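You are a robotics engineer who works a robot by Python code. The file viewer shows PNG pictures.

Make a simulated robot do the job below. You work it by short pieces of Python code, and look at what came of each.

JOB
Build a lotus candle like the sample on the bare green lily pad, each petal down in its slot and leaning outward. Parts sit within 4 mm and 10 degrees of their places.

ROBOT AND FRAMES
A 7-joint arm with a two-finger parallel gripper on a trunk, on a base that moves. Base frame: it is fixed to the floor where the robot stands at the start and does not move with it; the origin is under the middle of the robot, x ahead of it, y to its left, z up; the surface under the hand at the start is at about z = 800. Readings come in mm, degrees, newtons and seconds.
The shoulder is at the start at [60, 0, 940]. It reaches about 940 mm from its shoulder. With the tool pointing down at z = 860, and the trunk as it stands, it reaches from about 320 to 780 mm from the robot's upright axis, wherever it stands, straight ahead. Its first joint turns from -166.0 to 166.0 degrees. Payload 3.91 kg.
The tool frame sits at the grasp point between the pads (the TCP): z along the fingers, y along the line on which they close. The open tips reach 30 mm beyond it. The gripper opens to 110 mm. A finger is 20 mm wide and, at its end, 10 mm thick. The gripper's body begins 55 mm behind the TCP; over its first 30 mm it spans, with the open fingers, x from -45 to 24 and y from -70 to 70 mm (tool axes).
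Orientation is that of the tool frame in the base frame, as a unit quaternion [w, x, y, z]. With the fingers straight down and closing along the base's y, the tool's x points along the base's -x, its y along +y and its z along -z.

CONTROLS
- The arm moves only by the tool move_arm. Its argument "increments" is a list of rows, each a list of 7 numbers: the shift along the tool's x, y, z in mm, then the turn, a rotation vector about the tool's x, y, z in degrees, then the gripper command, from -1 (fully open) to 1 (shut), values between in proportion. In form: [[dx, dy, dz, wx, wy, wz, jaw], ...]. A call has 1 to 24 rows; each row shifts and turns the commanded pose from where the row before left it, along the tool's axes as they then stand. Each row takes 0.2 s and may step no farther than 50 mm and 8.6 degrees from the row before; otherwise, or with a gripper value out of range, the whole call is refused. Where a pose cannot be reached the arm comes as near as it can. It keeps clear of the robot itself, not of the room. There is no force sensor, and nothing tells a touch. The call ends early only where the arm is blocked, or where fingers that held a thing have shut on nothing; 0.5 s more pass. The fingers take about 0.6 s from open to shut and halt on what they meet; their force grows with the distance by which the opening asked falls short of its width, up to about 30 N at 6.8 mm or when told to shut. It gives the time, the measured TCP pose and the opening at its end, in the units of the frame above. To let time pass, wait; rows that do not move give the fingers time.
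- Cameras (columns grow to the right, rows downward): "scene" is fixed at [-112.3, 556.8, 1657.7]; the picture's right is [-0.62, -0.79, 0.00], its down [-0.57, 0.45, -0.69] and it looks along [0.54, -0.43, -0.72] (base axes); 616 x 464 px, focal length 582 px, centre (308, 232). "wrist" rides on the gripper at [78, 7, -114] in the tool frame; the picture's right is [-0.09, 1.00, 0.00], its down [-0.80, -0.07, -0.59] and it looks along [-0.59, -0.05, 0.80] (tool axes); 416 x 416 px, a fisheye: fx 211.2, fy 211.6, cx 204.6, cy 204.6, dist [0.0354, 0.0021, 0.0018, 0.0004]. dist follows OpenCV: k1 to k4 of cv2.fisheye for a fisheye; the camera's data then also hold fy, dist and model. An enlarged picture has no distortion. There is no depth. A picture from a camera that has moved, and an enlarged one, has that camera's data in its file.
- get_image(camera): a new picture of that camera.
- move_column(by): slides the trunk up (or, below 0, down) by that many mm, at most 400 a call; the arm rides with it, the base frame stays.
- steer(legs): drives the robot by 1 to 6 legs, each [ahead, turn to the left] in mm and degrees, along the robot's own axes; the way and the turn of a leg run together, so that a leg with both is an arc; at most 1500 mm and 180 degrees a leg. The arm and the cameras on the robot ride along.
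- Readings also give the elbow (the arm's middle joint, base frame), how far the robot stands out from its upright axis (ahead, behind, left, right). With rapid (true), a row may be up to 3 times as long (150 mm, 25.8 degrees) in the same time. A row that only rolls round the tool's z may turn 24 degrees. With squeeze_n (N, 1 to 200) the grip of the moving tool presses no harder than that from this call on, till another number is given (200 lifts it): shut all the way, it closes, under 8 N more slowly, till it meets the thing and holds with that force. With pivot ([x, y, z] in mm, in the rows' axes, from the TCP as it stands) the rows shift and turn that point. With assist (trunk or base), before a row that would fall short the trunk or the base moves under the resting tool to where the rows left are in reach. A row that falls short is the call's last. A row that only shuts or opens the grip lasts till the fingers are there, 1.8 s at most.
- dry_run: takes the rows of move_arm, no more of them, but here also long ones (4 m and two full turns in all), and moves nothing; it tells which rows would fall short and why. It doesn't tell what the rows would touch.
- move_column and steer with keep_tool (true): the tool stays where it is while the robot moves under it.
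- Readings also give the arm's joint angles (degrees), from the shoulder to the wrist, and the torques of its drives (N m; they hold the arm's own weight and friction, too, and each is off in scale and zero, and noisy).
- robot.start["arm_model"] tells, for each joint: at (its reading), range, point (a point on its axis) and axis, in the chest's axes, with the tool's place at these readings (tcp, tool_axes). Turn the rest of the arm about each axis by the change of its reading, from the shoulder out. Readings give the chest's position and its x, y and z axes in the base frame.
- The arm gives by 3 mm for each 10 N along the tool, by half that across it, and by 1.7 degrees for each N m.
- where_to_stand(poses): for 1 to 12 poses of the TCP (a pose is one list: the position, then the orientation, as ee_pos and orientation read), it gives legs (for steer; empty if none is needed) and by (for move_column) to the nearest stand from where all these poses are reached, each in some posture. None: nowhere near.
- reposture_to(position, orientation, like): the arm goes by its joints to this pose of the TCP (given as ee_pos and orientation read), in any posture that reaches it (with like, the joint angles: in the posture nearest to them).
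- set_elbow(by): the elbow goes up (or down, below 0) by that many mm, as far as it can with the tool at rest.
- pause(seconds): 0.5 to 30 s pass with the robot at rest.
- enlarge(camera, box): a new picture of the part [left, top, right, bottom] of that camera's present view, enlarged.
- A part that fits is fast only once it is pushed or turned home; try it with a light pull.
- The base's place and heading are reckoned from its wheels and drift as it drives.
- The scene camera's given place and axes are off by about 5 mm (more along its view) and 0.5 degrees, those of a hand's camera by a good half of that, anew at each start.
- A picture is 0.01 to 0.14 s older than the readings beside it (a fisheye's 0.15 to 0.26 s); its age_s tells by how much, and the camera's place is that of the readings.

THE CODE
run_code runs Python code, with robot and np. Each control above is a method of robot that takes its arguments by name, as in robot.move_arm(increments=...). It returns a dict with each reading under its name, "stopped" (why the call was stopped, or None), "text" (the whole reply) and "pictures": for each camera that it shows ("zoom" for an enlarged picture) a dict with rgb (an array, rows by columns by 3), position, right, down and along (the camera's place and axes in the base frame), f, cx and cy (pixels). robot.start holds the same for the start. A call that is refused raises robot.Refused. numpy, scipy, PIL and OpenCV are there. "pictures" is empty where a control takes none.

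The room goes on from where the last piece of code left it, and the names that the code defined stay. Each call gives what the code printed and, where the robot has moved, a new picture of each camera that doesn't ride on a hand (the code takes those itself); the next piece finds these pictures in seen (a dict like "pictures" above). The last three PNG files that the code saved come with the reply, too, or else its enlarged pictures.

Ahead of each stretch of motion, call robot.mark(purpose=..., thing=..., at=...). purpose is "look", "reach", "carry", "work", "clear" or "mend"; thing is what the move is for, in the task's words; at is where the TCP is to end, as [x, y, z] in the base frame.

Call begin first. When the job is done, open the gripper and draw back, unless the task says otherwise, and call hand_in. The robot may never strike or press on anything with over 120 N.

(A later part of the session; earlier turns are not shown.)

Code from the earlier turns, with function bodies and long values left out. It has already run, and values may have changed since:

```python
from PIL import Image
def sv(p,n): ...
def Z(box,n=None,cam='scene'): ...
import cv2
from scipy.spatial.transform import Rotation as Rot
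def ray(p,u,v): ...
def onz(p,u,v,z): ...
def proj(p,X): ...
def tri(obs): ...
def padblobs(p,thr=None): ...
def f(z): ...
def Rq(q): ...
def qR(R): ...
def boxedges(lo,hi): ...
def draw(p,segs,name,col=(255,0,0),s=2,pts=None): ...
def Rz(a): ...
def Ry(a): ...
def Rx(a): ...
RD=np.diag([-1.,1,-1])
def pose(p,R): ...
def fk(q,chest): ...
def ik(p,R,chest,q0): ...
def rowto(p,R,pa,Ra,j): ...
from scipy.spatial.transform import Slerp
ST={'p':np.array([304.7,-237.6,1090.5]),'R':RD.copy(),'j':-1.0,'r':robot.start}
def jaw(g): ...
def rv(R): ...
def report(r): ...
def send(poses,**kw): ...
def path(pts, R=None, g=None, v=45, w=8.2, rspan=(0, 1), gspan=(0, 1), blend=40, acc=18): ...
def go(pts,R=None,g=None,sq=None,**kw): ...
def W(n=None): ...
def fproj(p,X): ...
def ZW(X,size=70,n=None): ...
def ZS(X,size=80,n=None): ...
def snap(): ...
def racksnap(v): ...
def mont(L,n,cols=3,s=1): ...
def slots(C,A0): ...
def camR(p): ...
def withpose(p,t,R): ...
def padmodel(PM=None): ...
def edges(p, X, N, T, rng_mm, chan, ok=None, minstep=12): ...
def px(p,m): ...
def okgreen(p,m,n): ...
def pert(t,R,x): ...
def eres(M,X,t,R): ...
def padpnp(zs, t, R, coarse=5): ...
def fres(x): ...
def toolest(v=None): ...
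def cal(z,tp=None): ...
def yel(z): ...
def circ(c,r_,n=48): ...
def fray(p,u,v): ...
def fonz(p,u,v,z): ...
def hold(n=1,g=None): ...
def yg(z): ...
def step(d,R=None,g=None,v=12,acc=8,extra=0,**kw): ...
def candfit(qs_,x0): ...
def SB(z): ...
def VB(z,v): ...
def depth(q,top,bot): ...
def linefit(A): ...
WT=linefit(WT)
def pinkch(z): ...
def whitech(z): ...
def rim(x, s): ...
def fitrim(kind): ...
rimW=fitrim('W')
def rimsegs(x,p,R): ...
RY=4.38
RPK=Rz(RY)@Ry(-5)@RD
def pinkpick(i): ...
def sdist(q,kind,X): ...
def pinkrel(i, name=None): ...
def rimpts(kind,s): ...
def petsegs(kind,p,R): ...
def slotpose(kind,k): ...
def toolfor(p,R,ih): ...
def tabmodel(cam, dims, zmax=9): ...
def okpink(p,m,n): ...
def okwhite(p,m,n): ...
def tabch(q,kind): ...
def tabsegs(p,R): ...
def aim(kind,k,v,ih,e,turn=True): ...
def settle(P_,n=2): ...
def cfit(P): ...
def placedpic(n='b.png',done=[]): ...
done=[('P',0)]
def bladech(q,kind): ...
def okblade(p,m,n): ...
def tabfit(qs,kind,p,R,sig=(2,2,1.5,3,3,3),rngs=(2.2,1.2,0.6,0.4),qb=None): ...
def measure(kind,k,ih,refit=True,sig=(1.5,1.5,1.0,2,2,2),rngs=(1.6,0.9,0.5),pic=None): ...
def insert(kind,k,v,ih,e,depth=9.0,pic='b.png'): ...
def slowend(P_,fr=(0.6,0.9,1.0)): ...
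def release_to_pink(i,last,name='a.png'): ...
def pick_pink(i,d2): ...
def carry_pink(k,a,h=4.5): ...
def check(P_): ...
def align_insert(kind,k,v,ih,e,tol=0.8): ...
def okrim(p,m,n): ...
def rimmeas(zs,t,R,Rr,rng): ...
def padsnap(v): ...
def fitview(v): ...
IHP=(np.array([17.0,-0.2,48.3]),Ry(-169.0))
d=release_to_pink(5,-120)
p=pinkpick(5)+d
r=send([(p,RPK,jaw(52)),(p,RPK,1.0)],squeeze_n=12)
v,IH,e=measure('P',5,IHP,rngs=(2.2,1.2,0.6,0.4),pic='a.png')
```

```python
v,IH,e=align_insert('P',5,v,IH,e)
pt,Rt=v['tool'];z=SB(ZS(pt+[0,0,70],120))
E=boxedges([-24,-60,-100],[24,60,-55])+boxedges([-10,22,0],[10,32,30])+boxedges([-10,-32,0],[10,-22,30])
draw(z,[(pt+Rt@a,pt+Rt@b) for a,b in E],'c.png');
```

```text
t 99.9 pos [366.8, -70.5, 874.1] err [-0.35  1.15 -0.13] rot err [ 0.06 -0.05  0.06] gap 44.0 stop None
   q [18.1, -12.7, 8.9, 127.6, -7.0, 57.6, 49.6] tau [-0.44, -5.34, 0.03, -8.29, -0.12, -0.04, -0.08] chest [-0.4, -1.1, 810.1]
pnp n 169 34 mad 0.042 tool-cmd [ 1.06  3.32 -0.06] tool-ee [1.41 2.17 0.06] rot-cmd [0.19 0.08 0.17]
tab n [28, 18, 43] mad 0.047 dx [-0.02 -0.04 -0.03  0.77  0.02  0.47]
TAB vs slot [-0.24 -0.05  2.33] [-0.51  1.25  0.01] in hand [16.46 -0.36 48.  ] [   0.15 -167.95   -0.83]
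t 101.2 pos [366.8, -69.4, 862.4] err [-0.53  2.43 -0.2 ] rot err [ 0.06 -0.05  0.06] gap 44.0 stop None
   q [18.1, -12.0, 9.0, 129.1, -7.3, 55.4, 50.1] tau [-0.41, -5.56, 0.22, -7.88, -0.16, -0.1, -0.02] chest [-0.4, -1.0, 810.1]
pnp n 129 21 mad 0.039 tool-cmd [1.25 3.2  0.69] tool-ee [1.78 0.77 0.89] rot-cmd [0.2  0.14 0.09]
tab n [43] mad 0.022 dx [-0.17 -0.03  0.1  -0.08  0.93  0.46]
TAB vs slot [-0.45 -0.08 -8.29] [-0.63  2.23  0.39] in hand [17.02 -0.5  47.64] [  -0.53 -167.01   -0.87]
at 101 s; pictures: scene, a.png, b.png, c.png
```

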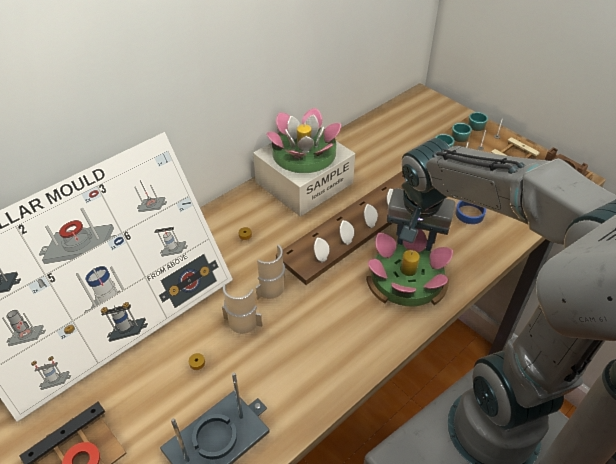

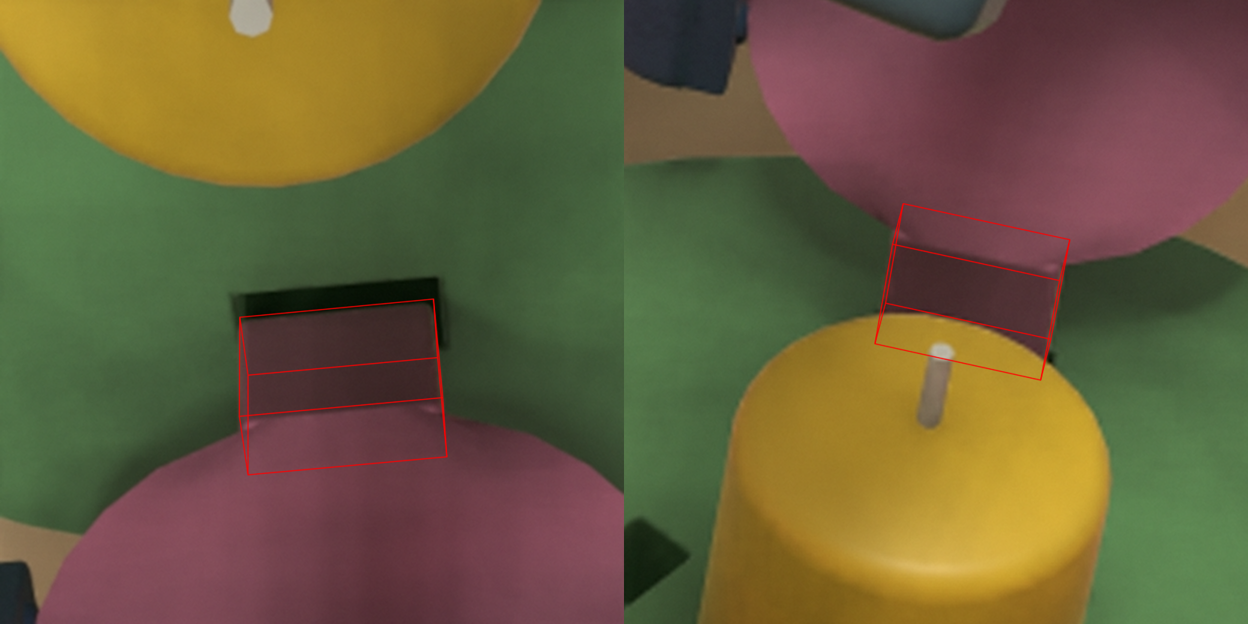

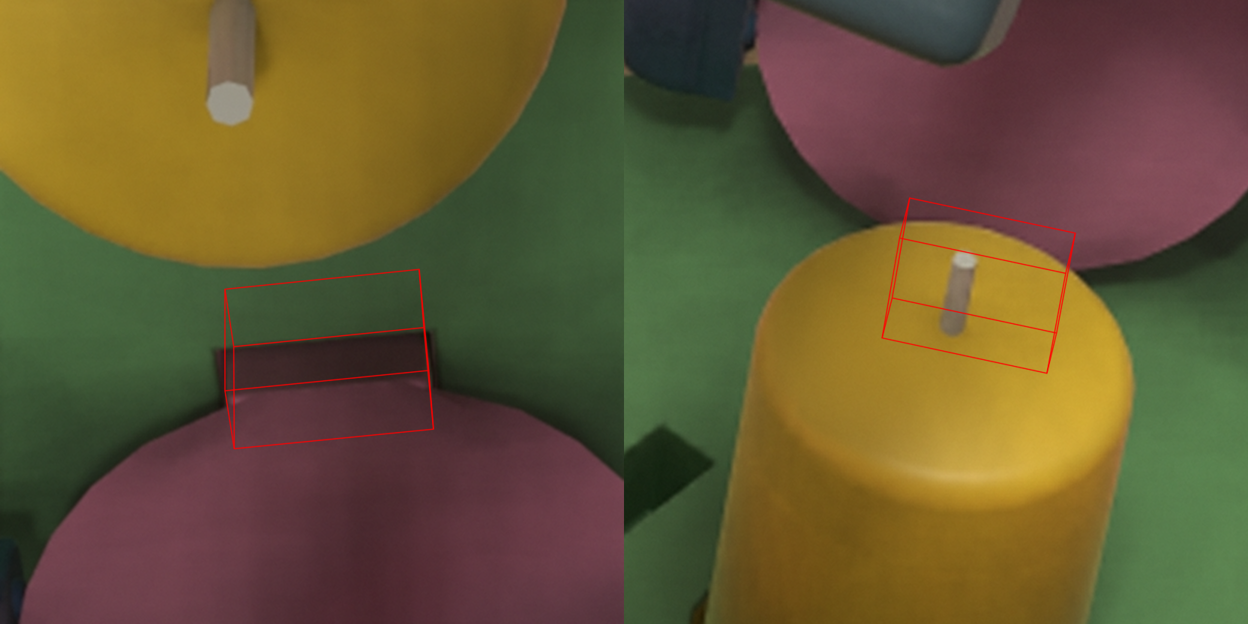

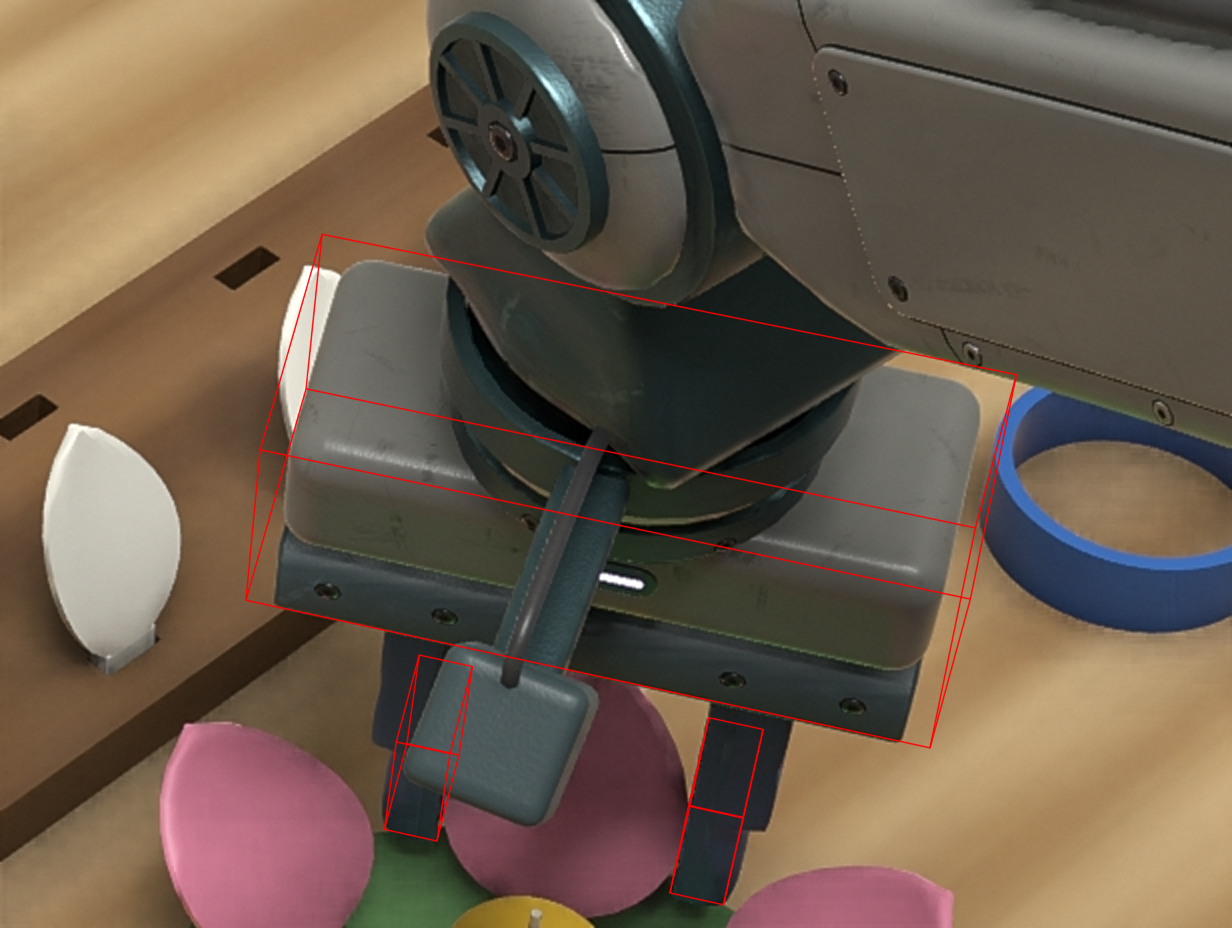

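```python
done.append(('P',5))
UW=np.array([np.sin(np.radians(15)),0,np.cos(np.radians(15))])
def whitepick(i,s): return WT[i]+Rz(RY)@(np.array([9.3,0,32.9])+30*UW),Rz(RY)@Ry(15)@Rz(s)@RD
def offat(yaw,base): return np.array(base,float)+Rz(yaw)@[-1.4,-0.4,0]
def yawinterp(Ra,Rb,dyaw):
    sl=Slerp([0,1],Rot.from_matrix([Ra,Rb@Rz(dyaw)]))   # tool z points down: a yaw of +a is a roll of -a
    assert np.linalg.norm(rv(Ra.T@Rb@Rz(dyaw)))<45
    return lambda t:sl(t).as_matrix()@Rz(-dyaw*t)
def to_white(i,s,dyaw,out,g0=None,base=(2.9,0.8,-0.3)):
    tp,tR=whitepick(i,s);tp=tp-offat(s,base)
    robot.mark(purpose='reach',thing='white petal',at=list(map(float,tp)))
    u=-tR[:,2];H=928
    pts=[ST['p']+out*(H-ST['p'][2])/out[2],tp+u*(H-tp[2])/u[2],tp]
    L=np.linalg.norm(np.diff([ST['p']]+pts,axis=0),axis=1).sum()-14
    P_=path(pts,R=yawinterp(ST['R'],tR,dyaw),g=26,rspan=((42 if g0 is None else 24)/L,1-28/L),gspan=(60/L,0.75),blend=18,acc=12)
    check(P_);return send(settle(slowend(P_),1))
robot.mark(purpose='clear',thing='pink petal',at=list(map(float,ST['p']+[0,0,50])))
r=send(hold(1,50.5))
r=to_white(3,-90,-30,np.array([0,0,1.]))
z=ZW(WT[3]+[5,0,20],70);w=W()
Image.fromarray(np.hstack([draw(cal(z),rimsegs(rimW,WT[3]-offat(-90,(2.9,0.8,-0.3)),Rz(RY)),None),cv2.resize(w['rgb'],None,fx=2,fy=2)])).save('a.png')
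placedpic('b.png',done);ZS(WT[3]+[20,0,60],130,'c.png')
```

```text
t 101.8 pos [366.8, -69.4, 862.3] err [-0.53  2.43 -0.3 ] rot err [-0.04  0.    0.05] gap 51.0 stop None
   q [18.1, -12.0, 9.0, 129.1, -7.3, 55.4, 50.1] tau [-0.07, -5.49, 0.07, -7.85, -0.08, -0.01, -0.04] chest [-0.4, -1.0, 810.1]
10 every row is in reach
t 104.5 pos [489.7, -121.5, 875.8] err [-0.61  0.82 -0.09] rot err [0.17 0.04 0.01] gap 26.9 stop None
   q [18.7, 18.4, 6.4, 91.8, -6.2, 84.3, 74.6] tau [-0.41, -17.45, 0.88, -7.54, 0.02, 0.38, -0.07] chest [-0.4, -1.1, 810.1]
at 105 s; pictures: scene, a.png, b.png, c.png
```

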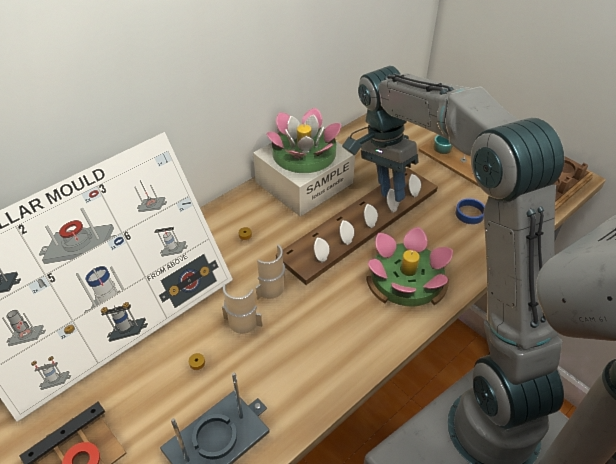

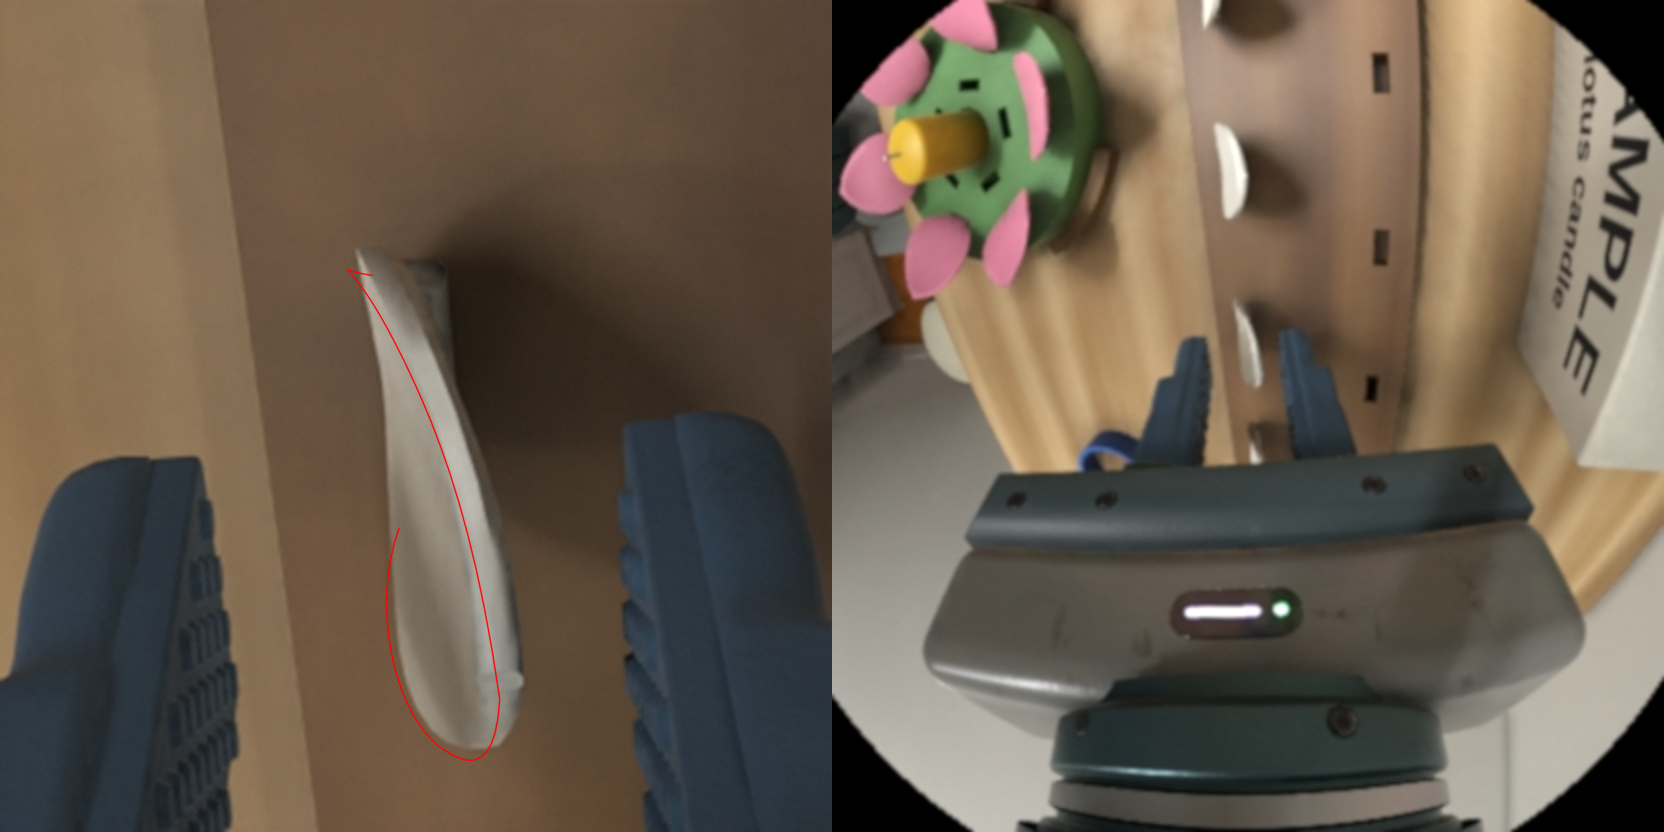

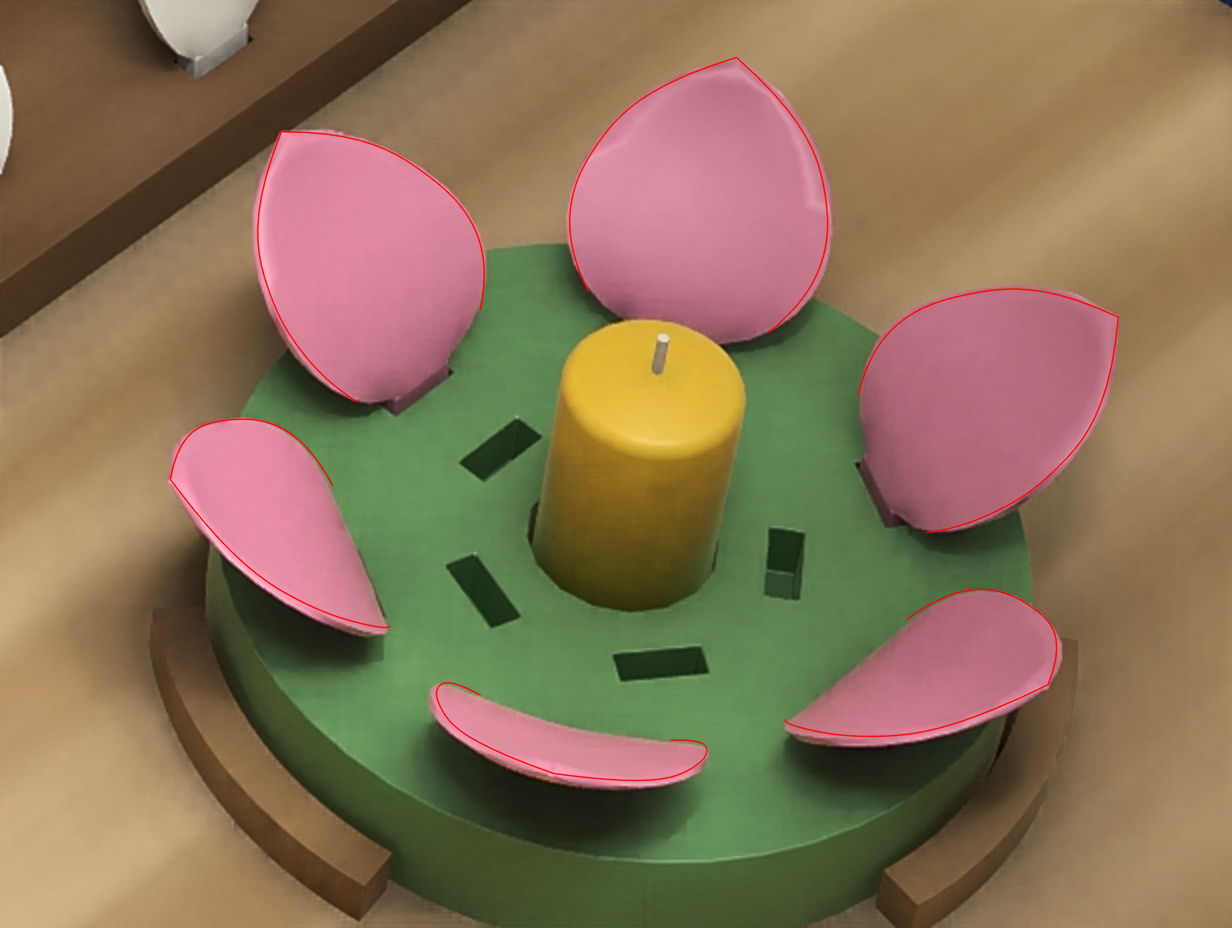

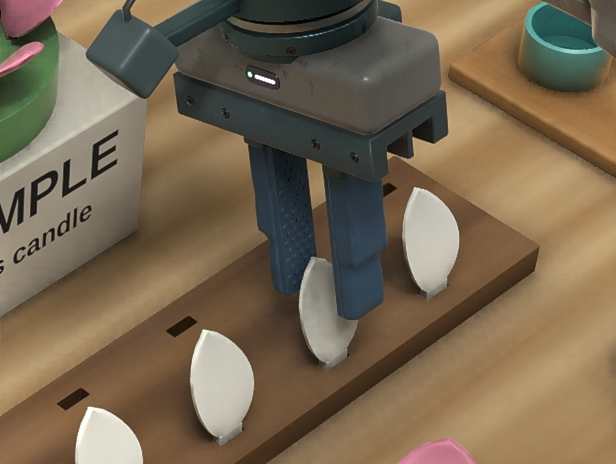

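```python
def ihw(s):
    tp,tR=whitepick(0,s);return tR.T@(WT[0]+[0,0,-8.5]-tp),tR.T@Rz(RY)
def carry_white(k,a,s,ih,h=4.5):
    sp,sR=slotpose('W',k);tp,tR=toolfor(sp+[0,0,h],sR,ih);tp=tp-offat(a+s,(2.8,1.8,-0.3))
    robot.mark(purpose='carry',thing='white petal',at=list(map(float,tp-[0,0,h+9])))
    pts=[ST['p']*[1,1,0]+[0,0,957],tp*[1,1,0]+[0,0,957],tp]
    L=np.linalg.norm(np.diff([ST['p']]+pts,axis=0),axis=1).sum()-12
    P_=path(pts,R=yawinterp(ST['R'],tR,a),rspan=(55/L,1-55/L),blend=16,acc=11)
    check(P_);return send(settle(slowend(P_),1))
r=send(hold(1,0),squeeze_n=12)
zg1=ZW(WT[3]+[5,0,20],70);zg2=ZS(WT[3]+[5,0,20],60)
Image.fromarray(np.hstack([zg1['rgb'],zg2['rgb'][24:440]])).save('c.png')
assert 0.5<r['finger_gap']<8
OFFP=offat(-90,(2.8,1.8,0))
carry_white(0,0,-90,ihw(-90),h=5)
v,IH,e=measure('W',0,ihw(-90),sig=(1,1.5,1,2,4,2),rngs=(2.5,1.5,0.8,0.4),pic='a.png');w=W('b.png')
```

```text
t 106.5 pos [489.3, -121.4, 875.9] err [-1.01  0.92  0.01] rot err [0.08 0.3  0.02] gap 4.3 stop None
   q [18.6, 18.5, 6.4, 91.7, -6.3, 84.7, 74.7] tau [-0.44, -15.23, 0.68, -7.28, 0.14, 0.08, -0.04] chest [-0.5, -1.1, 810.1]
10 every row is in reach
t 109.3 pos [381.9, -22.7, 896.7] err [ 2.87  1.12 -0.58] rot err [-0.01  0.2  -0.07] gap 4.3 stop None
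   q [12.5, -0.5, 9.5, 112.2, -1.8, 83.3, 83.0] tau [-0.32, -9.85, 0.45, -7.28, 0.04, 0.28, -0.07] chest [-0.4, -1.1, 810.1]
pnp n 161 58 mad 0.041 tool-cmd [3.71 1.73 0.5 ] tool-ee [0.85 0.61 1.08] rot-cmd [ 0.56  0.12 -0.13]
tab n [29, 32] mad 0.041 dx [ 0.5  -0.1  -1.92  0.19 -1.33  0.37]
TAB vs slot [ 2.65 -0.82  3.69] [ 0.76 -1.26  0.24] in hand [-0.01  3.79 74.06] [118.99 118.16 -17.17]
at 109 s; pictures: scene, c.png, a.png, b.png
```

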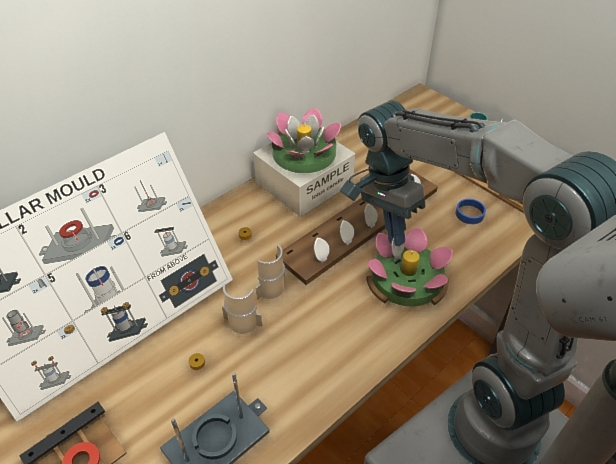

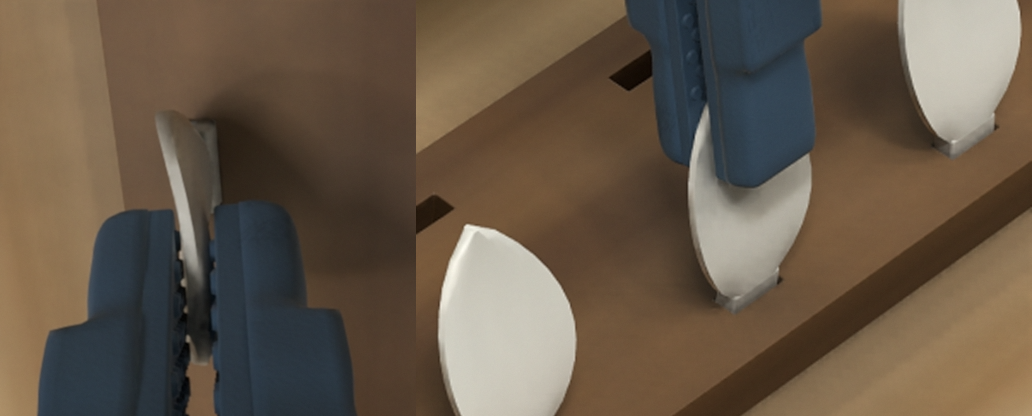

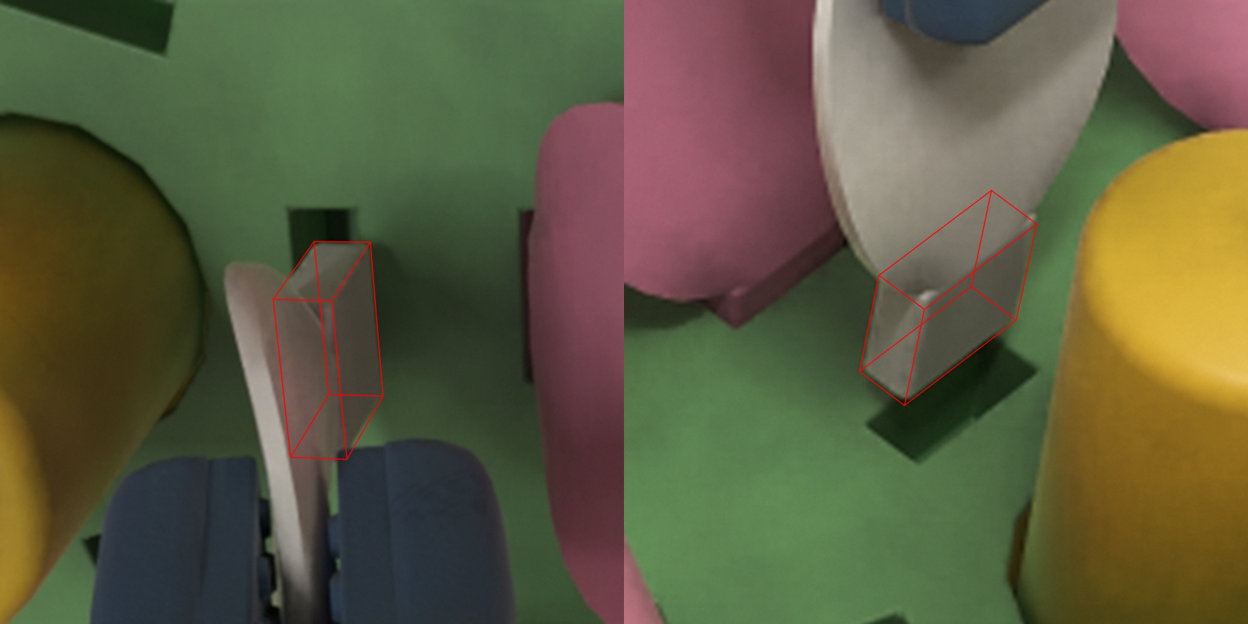

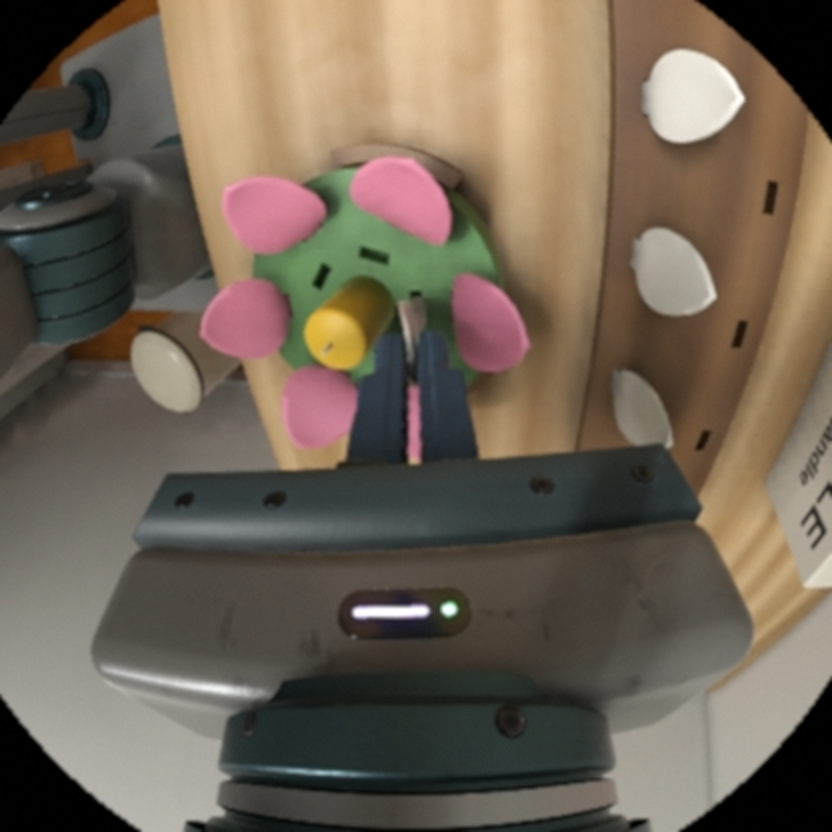

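```python
IHW={-90:IH};vW0=v
v,IH,e=align_insert('W',0,v,IH,e,tol=0.7)
```

```text
t 110.2 pos [376.4, -22.5, 895.6] err [0.07 0.71 0.01] rot err [-0.01  0.2  -0.07] gap 4.3 stop None
   q [12.5, -0.7, 9.5, 112.8, -1.7, 83.0, 83.0] tau [-0.57, -9.96, 0.28, -7.39, 0.02, 0.36, -0.02] chest [-0.4, -1.0, 810.1]
pnp n 151 57 mad 0.039 tool-cmd [4.08 1.68 0.44] tool-ee [4.01 0.98 0.43] rot-cmd [ 0.52  0.09 -0.18]
tab n [30, 32] mad 0.032 dx [ 0.1  -0.   -0.19  0.01  0.12  0.09]
TAB vs slot [ 0.41 -0.12  1.76] [ 0.72 -1.16  0.27] in hand [-0.01  3.84 74.22] [119.15 118.14 -17.04]
t 111.5 pos [377.1, -22.4, 885.3] err [1.19 0.72 0.77] rot err [-0.09  0.12 -0.06] gap 4.3 stop None
   q [12.3, -0.5, 9.6, 114.4, -1.8, 81.1, 83.4] tau [-1.17, -9.09, 0.77, -6.86, 0.37, 0.48, 0.0] chest [-0.4, -1.1, 810.1]
pnp n 140 50 mad 0.043 tool-cmd [4.09 2.4  1.36] tool-ee [2.9  1.68 0.59] rot-cmd [ 0.34  0.16 -0.09]
TAB vs slot [-0.04  0.47 -8.36] [ 0.55 -1.08  0.37] in hand [-0.01  3.84 74.22] [119.15 118.14 -17.04]
at 112 s; pictures: scene, a.png, b.png
```

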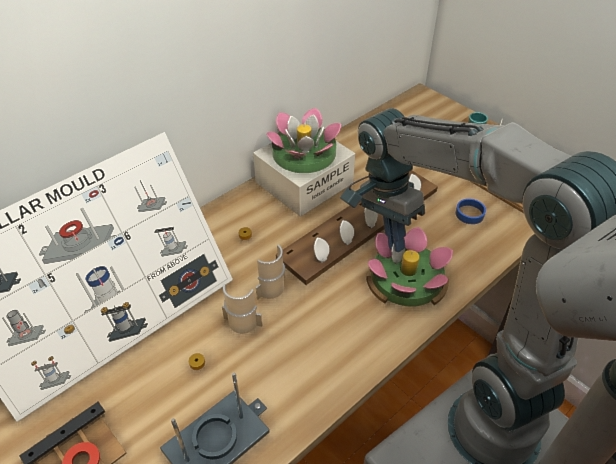

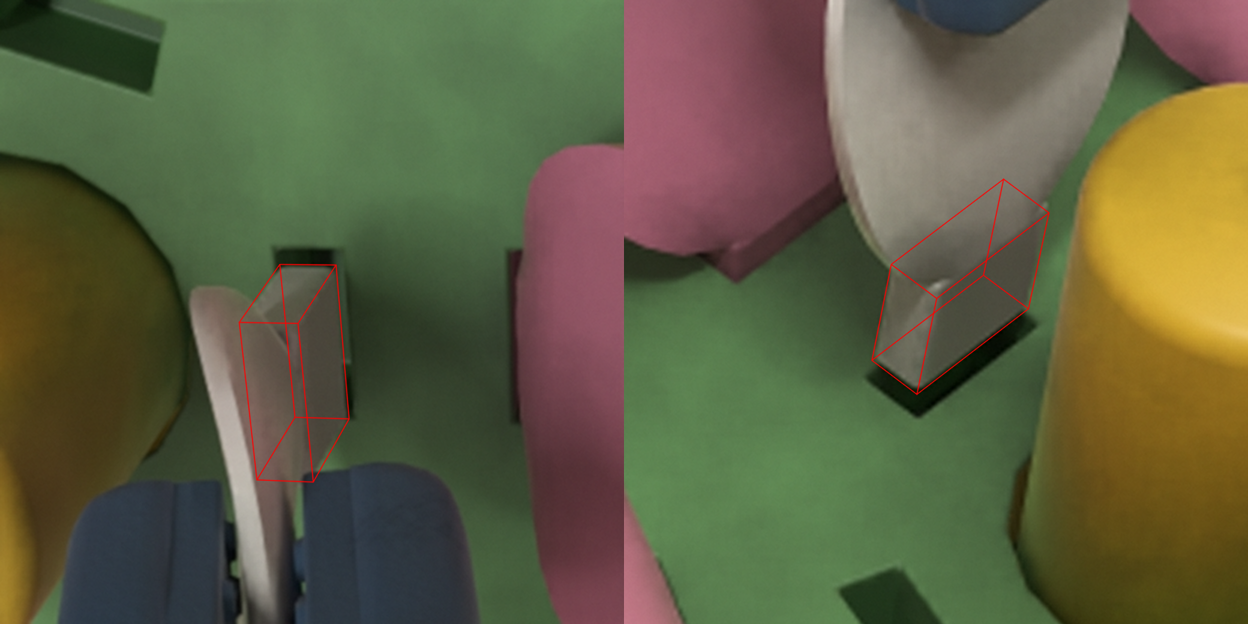

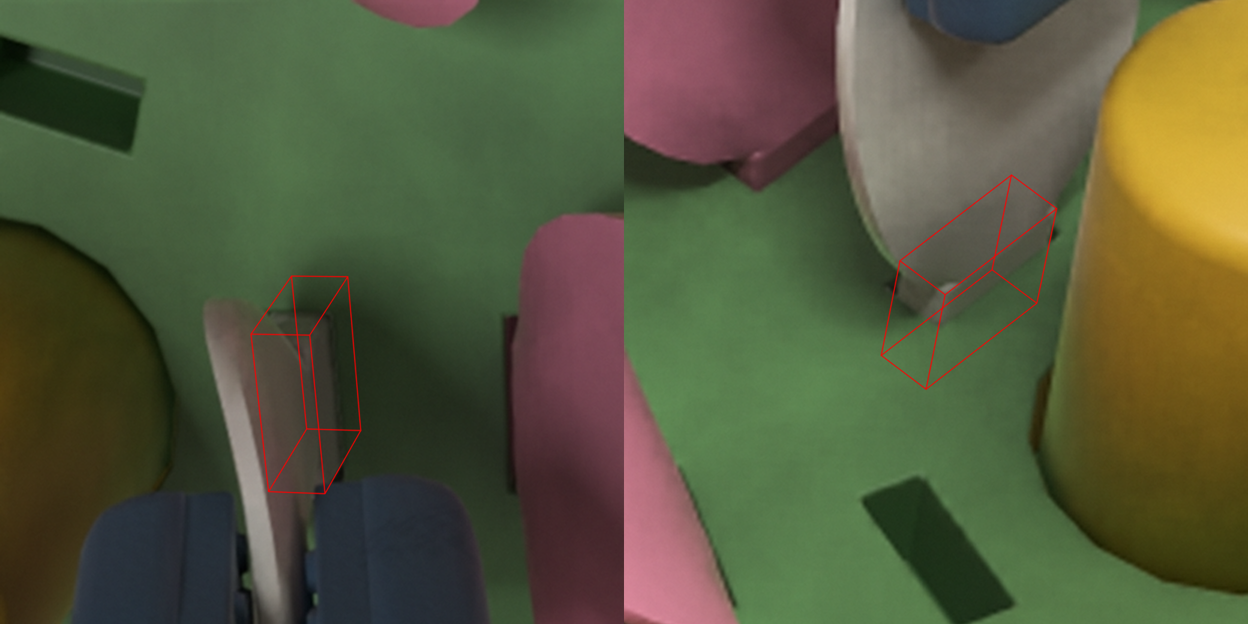

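```python
def release_white(k):
    out=slotpose('W',k)[1]@[np.sin(np.radians(18)),0,np.cos(np.radians(18))]
    robot.mark(purpose='clear',thing='white petal',at=list(map(float,ST['p']+out*40)))
    r=send(hold(1,13.5));assert r['finger_gap']>9
    done.append(('W',k));return out
def whitelook(i,s):
    z=ZW(WT[i]+[5,0,20],70);z2_=ZS(WT[i]+[20,0,50],130)
    Image.fromarray(np.hstack([draw(cal(z,(ST['p']+offat(s,(2.9,0.8,-0.3)),ST['R'])),rimsegs(rimW,WT[i],Rz(RY)),None,s=1),z2_['rgb'][24:440]])).save('a.png')
    placedpic('b.png',done);return z
out=release_white(0)
r=to_white(4,-90,0,out,g0=1);zl=whitelook(4,-90)
```

```text
t 112.1 pos [377.1, -22.1, 884.9] err [1.19 1.02 0.37] rot err [-0.15  0.2   0.11] gap 14.1 stop None
   q [12.3, -0.4, 9.6, 114.4, -1.9, 81.1, 83.4] tau [-0.29, -9.03, 0.2, -7.91, 0.1, 0.46, -0.07] chest [-0.4, -1.0, 810.1]
10 every row is in reach
t 114.8 pos [496.1, -188.8, 876.3] err [0.6  1.32 0.41] rot err [ 0.02 -0.12  0.11] gap 27.0 stop None
   q [25.1, 22.1, 5.8, 86.4, -8.2, 85.4, 67.8] tau [-0.55, -18.52, 0.7, -7.91, -0.04, 0.35, -0.02] chest [-0.3, -1.1, 809.6]
at 115 s; pictures: scene, a.png, b.png
```

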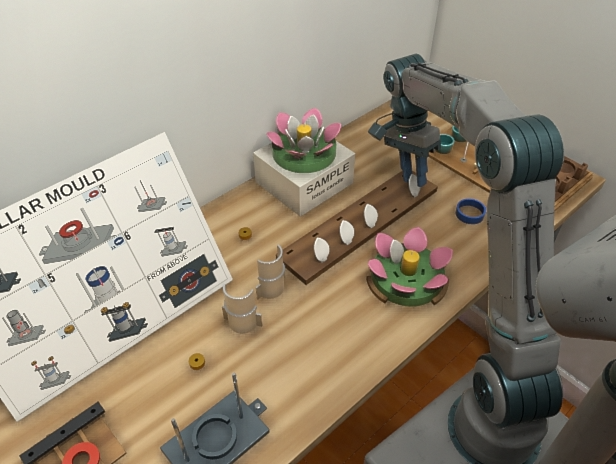

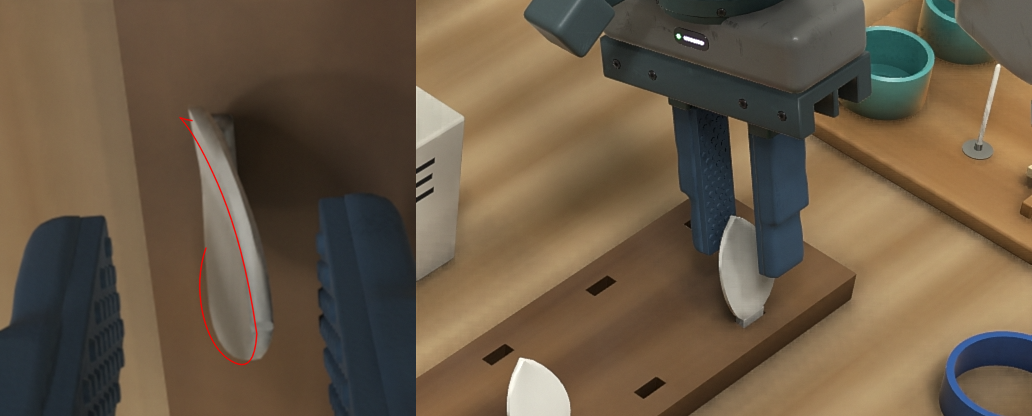

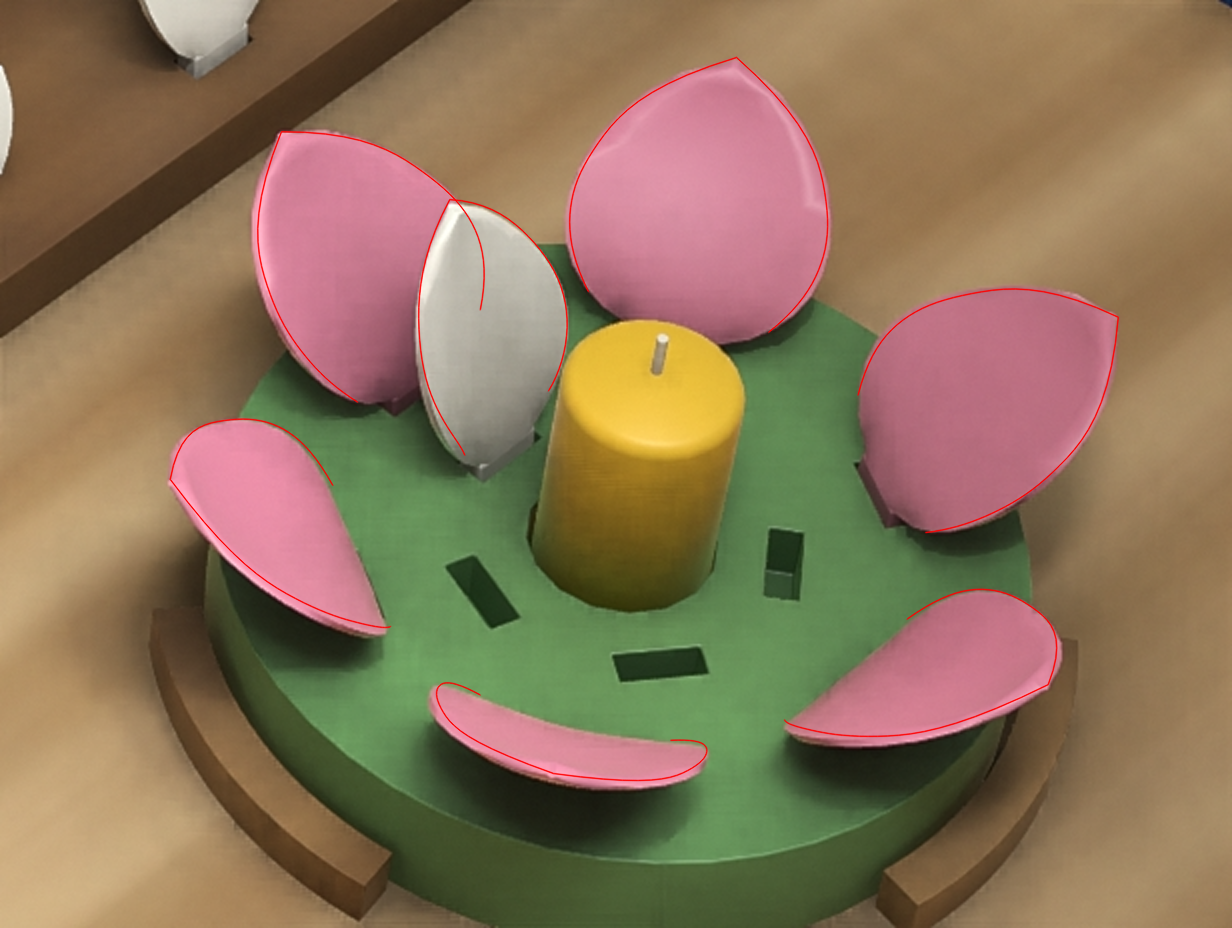

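```python
r=send(hold(1,0),squeeze_n=12);assert 0.5<r['finger_gap']<8
OFFP=offat(-162,(2.8,1.8,0))
IHW[-90]=(IHW[-90][0],Rot.from_matrix([IHW[-90][1],ihw(-90)[1]]).mean([0.7,0.3]).as_matrix())
carry_white(4,-72,-90,IHW[-90],h=31)
tabch0,okwhite0=tabch,okwhite
def tabch(q,kind): return -whitech(q)
def okwhite(p,m,n):
    a=px(p,m+3.5*n);b=px(p,m-3.5*n);return b.min()/b.max()>0.72 and a.min()/a.max()<0.72 and a[2]<a.max()
v,IH,e=measure('W',4,IHW[-90],sig=(1,1.5,1,2,2,2),rngs=(2.5,1.5,0.8,0.4),pic='a.png');w=W('b.png')
tabch1,okwhite1=tabch,okwhite
tabch,okwhite=tabch0,okwhite0
```

```text
t 116.9 pos [496.0, -189.1, 876.2] err [0.5  1.02 0.31] rot err [ 0.07  0.29 -0.06] gap 4.1 stop None
   q [25.0, 22.3, 5.7, 86.1, -8.2, 85.8, 67.8] tau [-0.51, -18.33, 0.73, -7.92, -0.13, 0.03, -0.01] chest [-0.5, -1.1, 809.7]
16 every row is in reach
t 120.8 pos [349.5, -65.6, 924.8] err [-0.74  1.37 -0.35] rot err [0.22 0.18 0.01] gap 4.1 stop None
   q [20.9, -7.2, 0.1, 114.8, 11.7, 83.9, 134.7] tau [-0.24, -7.53, 0.47, -7.79, 0.29, 0.24, -0.08] chest [-0.4, -1.1, 809.6]
pnp n 194 74 mad 0.056 tool-cmd [3.57 1.   0.15] tool-ee [ 4.3  -0.37  0.5 ] rot-cmd [ 0.3  -0.19  0.1 ]
tab n [9, 32] mad 0.113 dx [ 0.23  0.51  1.02  1.24 -0.25  3.03]
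TAB vs slot [ 1.48  0.26 32.5 ] [ 1.53 -0.05  3.12] in hand [ 0.95  3.91 73.  ] [122.55 115.32 -17.86]
at 121 s; pictures: scene, a.png, b.png
```

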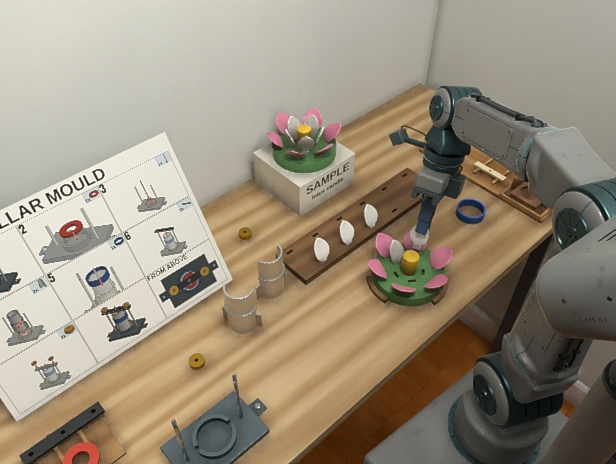

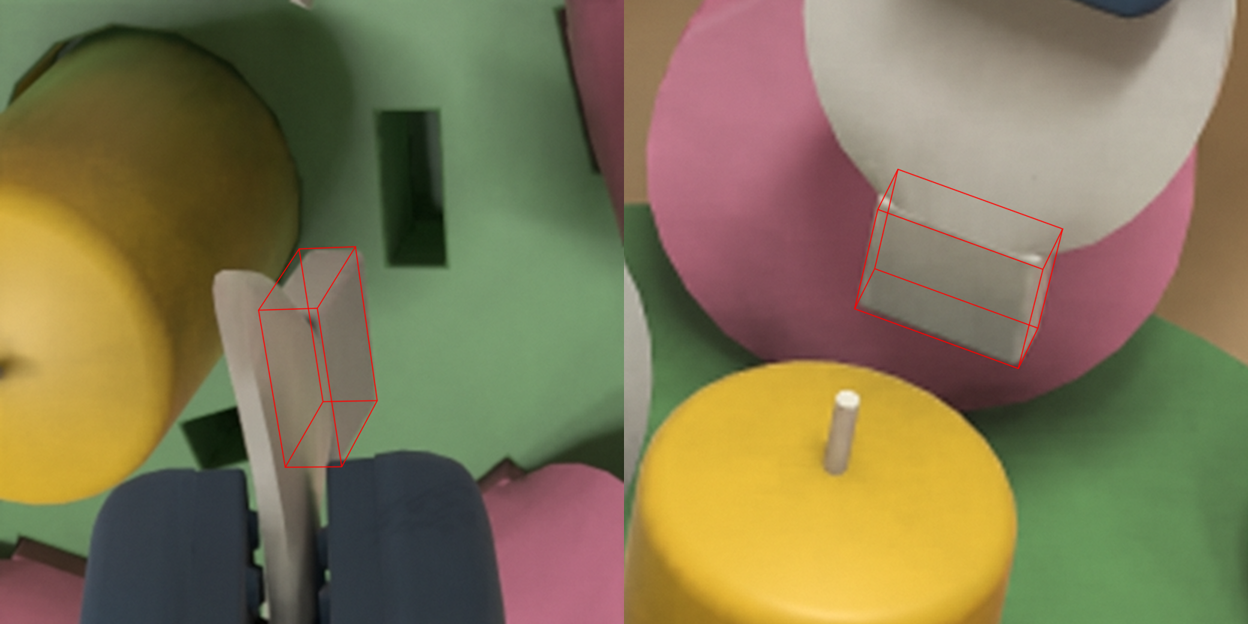

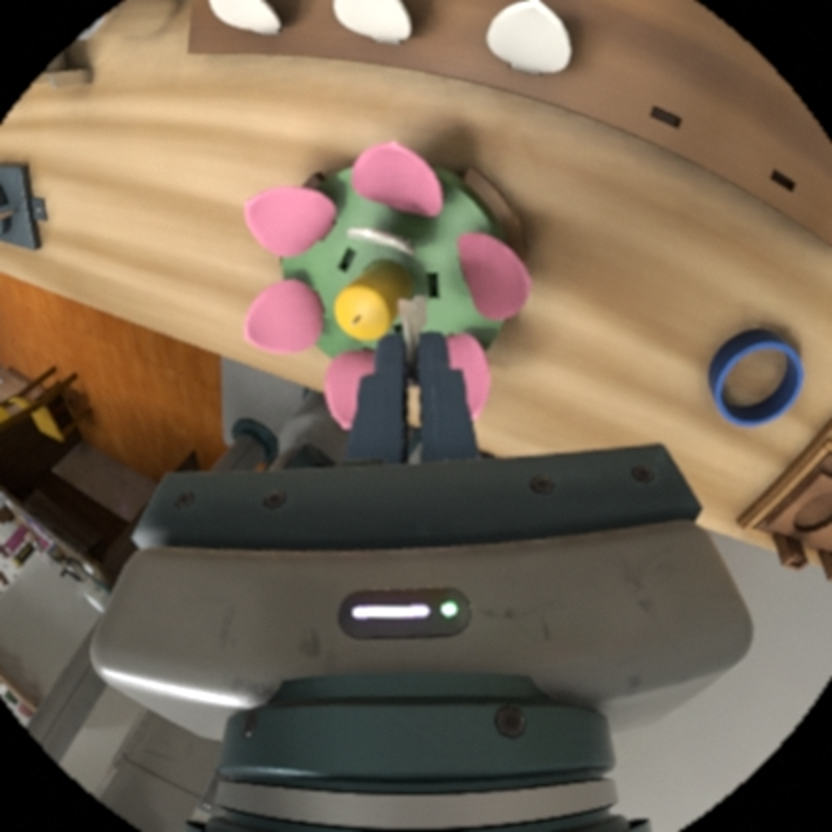

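```python
def tabch(q,kind):
    im=q['rgb'].astype(float)
    return im[...,1]-im[...,0] if kind=='P' else np.abs(im[...,1]-0.97*im[...,0])-0.25*im[...,2]
def okwhite(p,m,n):
    a=px(p,m+3.5*n);b=px(p,m-3.5*n)
    return b.min()/max(b.max(),1)>0.62 and 0.85<b[0]/max(b[1],1)<1.2 and b[2]<1.1*b[0] and ((a[1]>1.12*a[0] and a[1]>a[2]) or (a[0]>1.3*a[1] and a[2]>0.9*a[1]))
v,IH,e=measure('W',4,IHW[-90],sig=(1,1.5,1,2,2,2),rngs=(2.5,1.5,0.8,0.4),pic='a.png')
```

```text
pnp n 193 72 mad 0.059 tool-cmd [3.58 1.02 0.14] tool-ee [ 4.32 -0.35  0.49] rot-cmd [ 0.29 -0.18  0.11]
tab n [30, 31] mad 0.032 dx [ 0.8   1.26  0.66 -0.33  0.08  0.5 ]
TAB vs slot [ 1.8   0.22 32.17] [-0.06  0.28  0.61] in hand [ 0.91  4.31 73.21] [119.42 117.9  -16.21]
at 121 s; pictures: a.png
```

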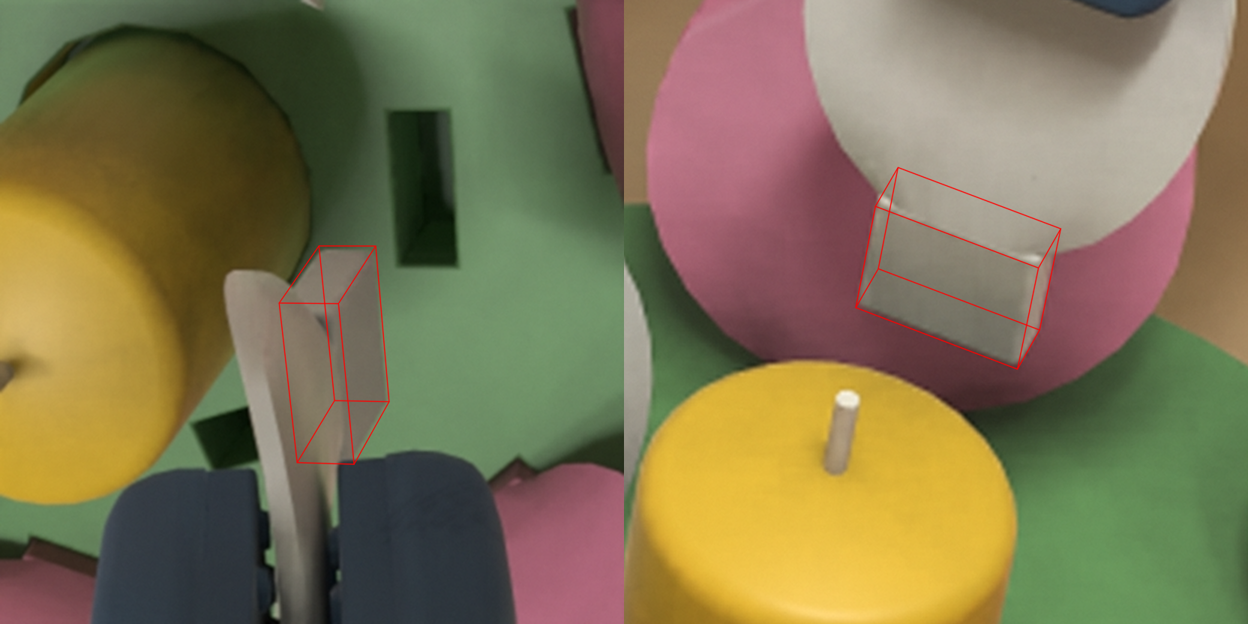

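```python
cp,cR=aim('W',4,v,IH,[0,0,2.5],False);r=send(settle(slowend(path([cp],cR,v=16,acc=9),(0.75,1)),2))
v,IH,e=measure('W',4,IH,sig=(.2,.2,.1,.3,.3,.3),rngs=(0.9,0.5),pic='a.png')
v,IH,e=align_insert('W',4,v,IH,e,tol=0.7)
```

```text
t 122.3 pos [350.2, -64.1, 896.2] err [0.86 1.29 0.72] rot err [0.22 0.18 0.01] gap 4.1 stop None
   q [20.7, -6.4, 0.2, 118.8, 11.9, 79.0, 133.9] tau [-0.26, -7.96, 0.24, -7.84, 0.28, 0.39, -0.04] chest [-0.4, -1.1, 809.6]
pnp n 114 63 mad 0.047 tool-cmd [3.62 1.33 0.3 ] tool-ee [ 2.76  0.03 -0.41] rot-cmd [ 0.21 -0.23 -0.21]
tab n [31, 0] mad 0.039 dx [-0.01 -0.02 -0.   -0.09 -0.12 -0.09]
TAB vs slot [-0.05  0.18  2.61] [-0.13  0.06  0.2 ] in hand [ 0.83  4.4  73.21] [119.22 117.9  -16.24]
t 123.6 pos [350.5, -65.7, 884.4] err [ 1.31 -0.19  0.83] rot err [0.22 0.18 0.01] gap 4.1 stop None
   q [20.8, -5.8, 0.1, 120.2, 12.0, 77.2, 133.3] tau [-0.08, -7.62, 0.0, -7.9, 0.28, 0.19, -0.06] chest [-0.3, -1.1, 809.6]
pnp n 101 58 mad 0.051 tool-cmd [3.41 0.48 1.82] tool-ee [2.11 0.67 0.99] rot-cmd [ 0.3  -0.34 -0.13]
TAB vs slot [ 0.65 -0.37 -7.77] [0.01 0.11 0.29] in hand [ 0.83  4.4  73.21] [119.22 117.9  -16.24]
at 124 s; pictures: scene, a.png, b.png
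```

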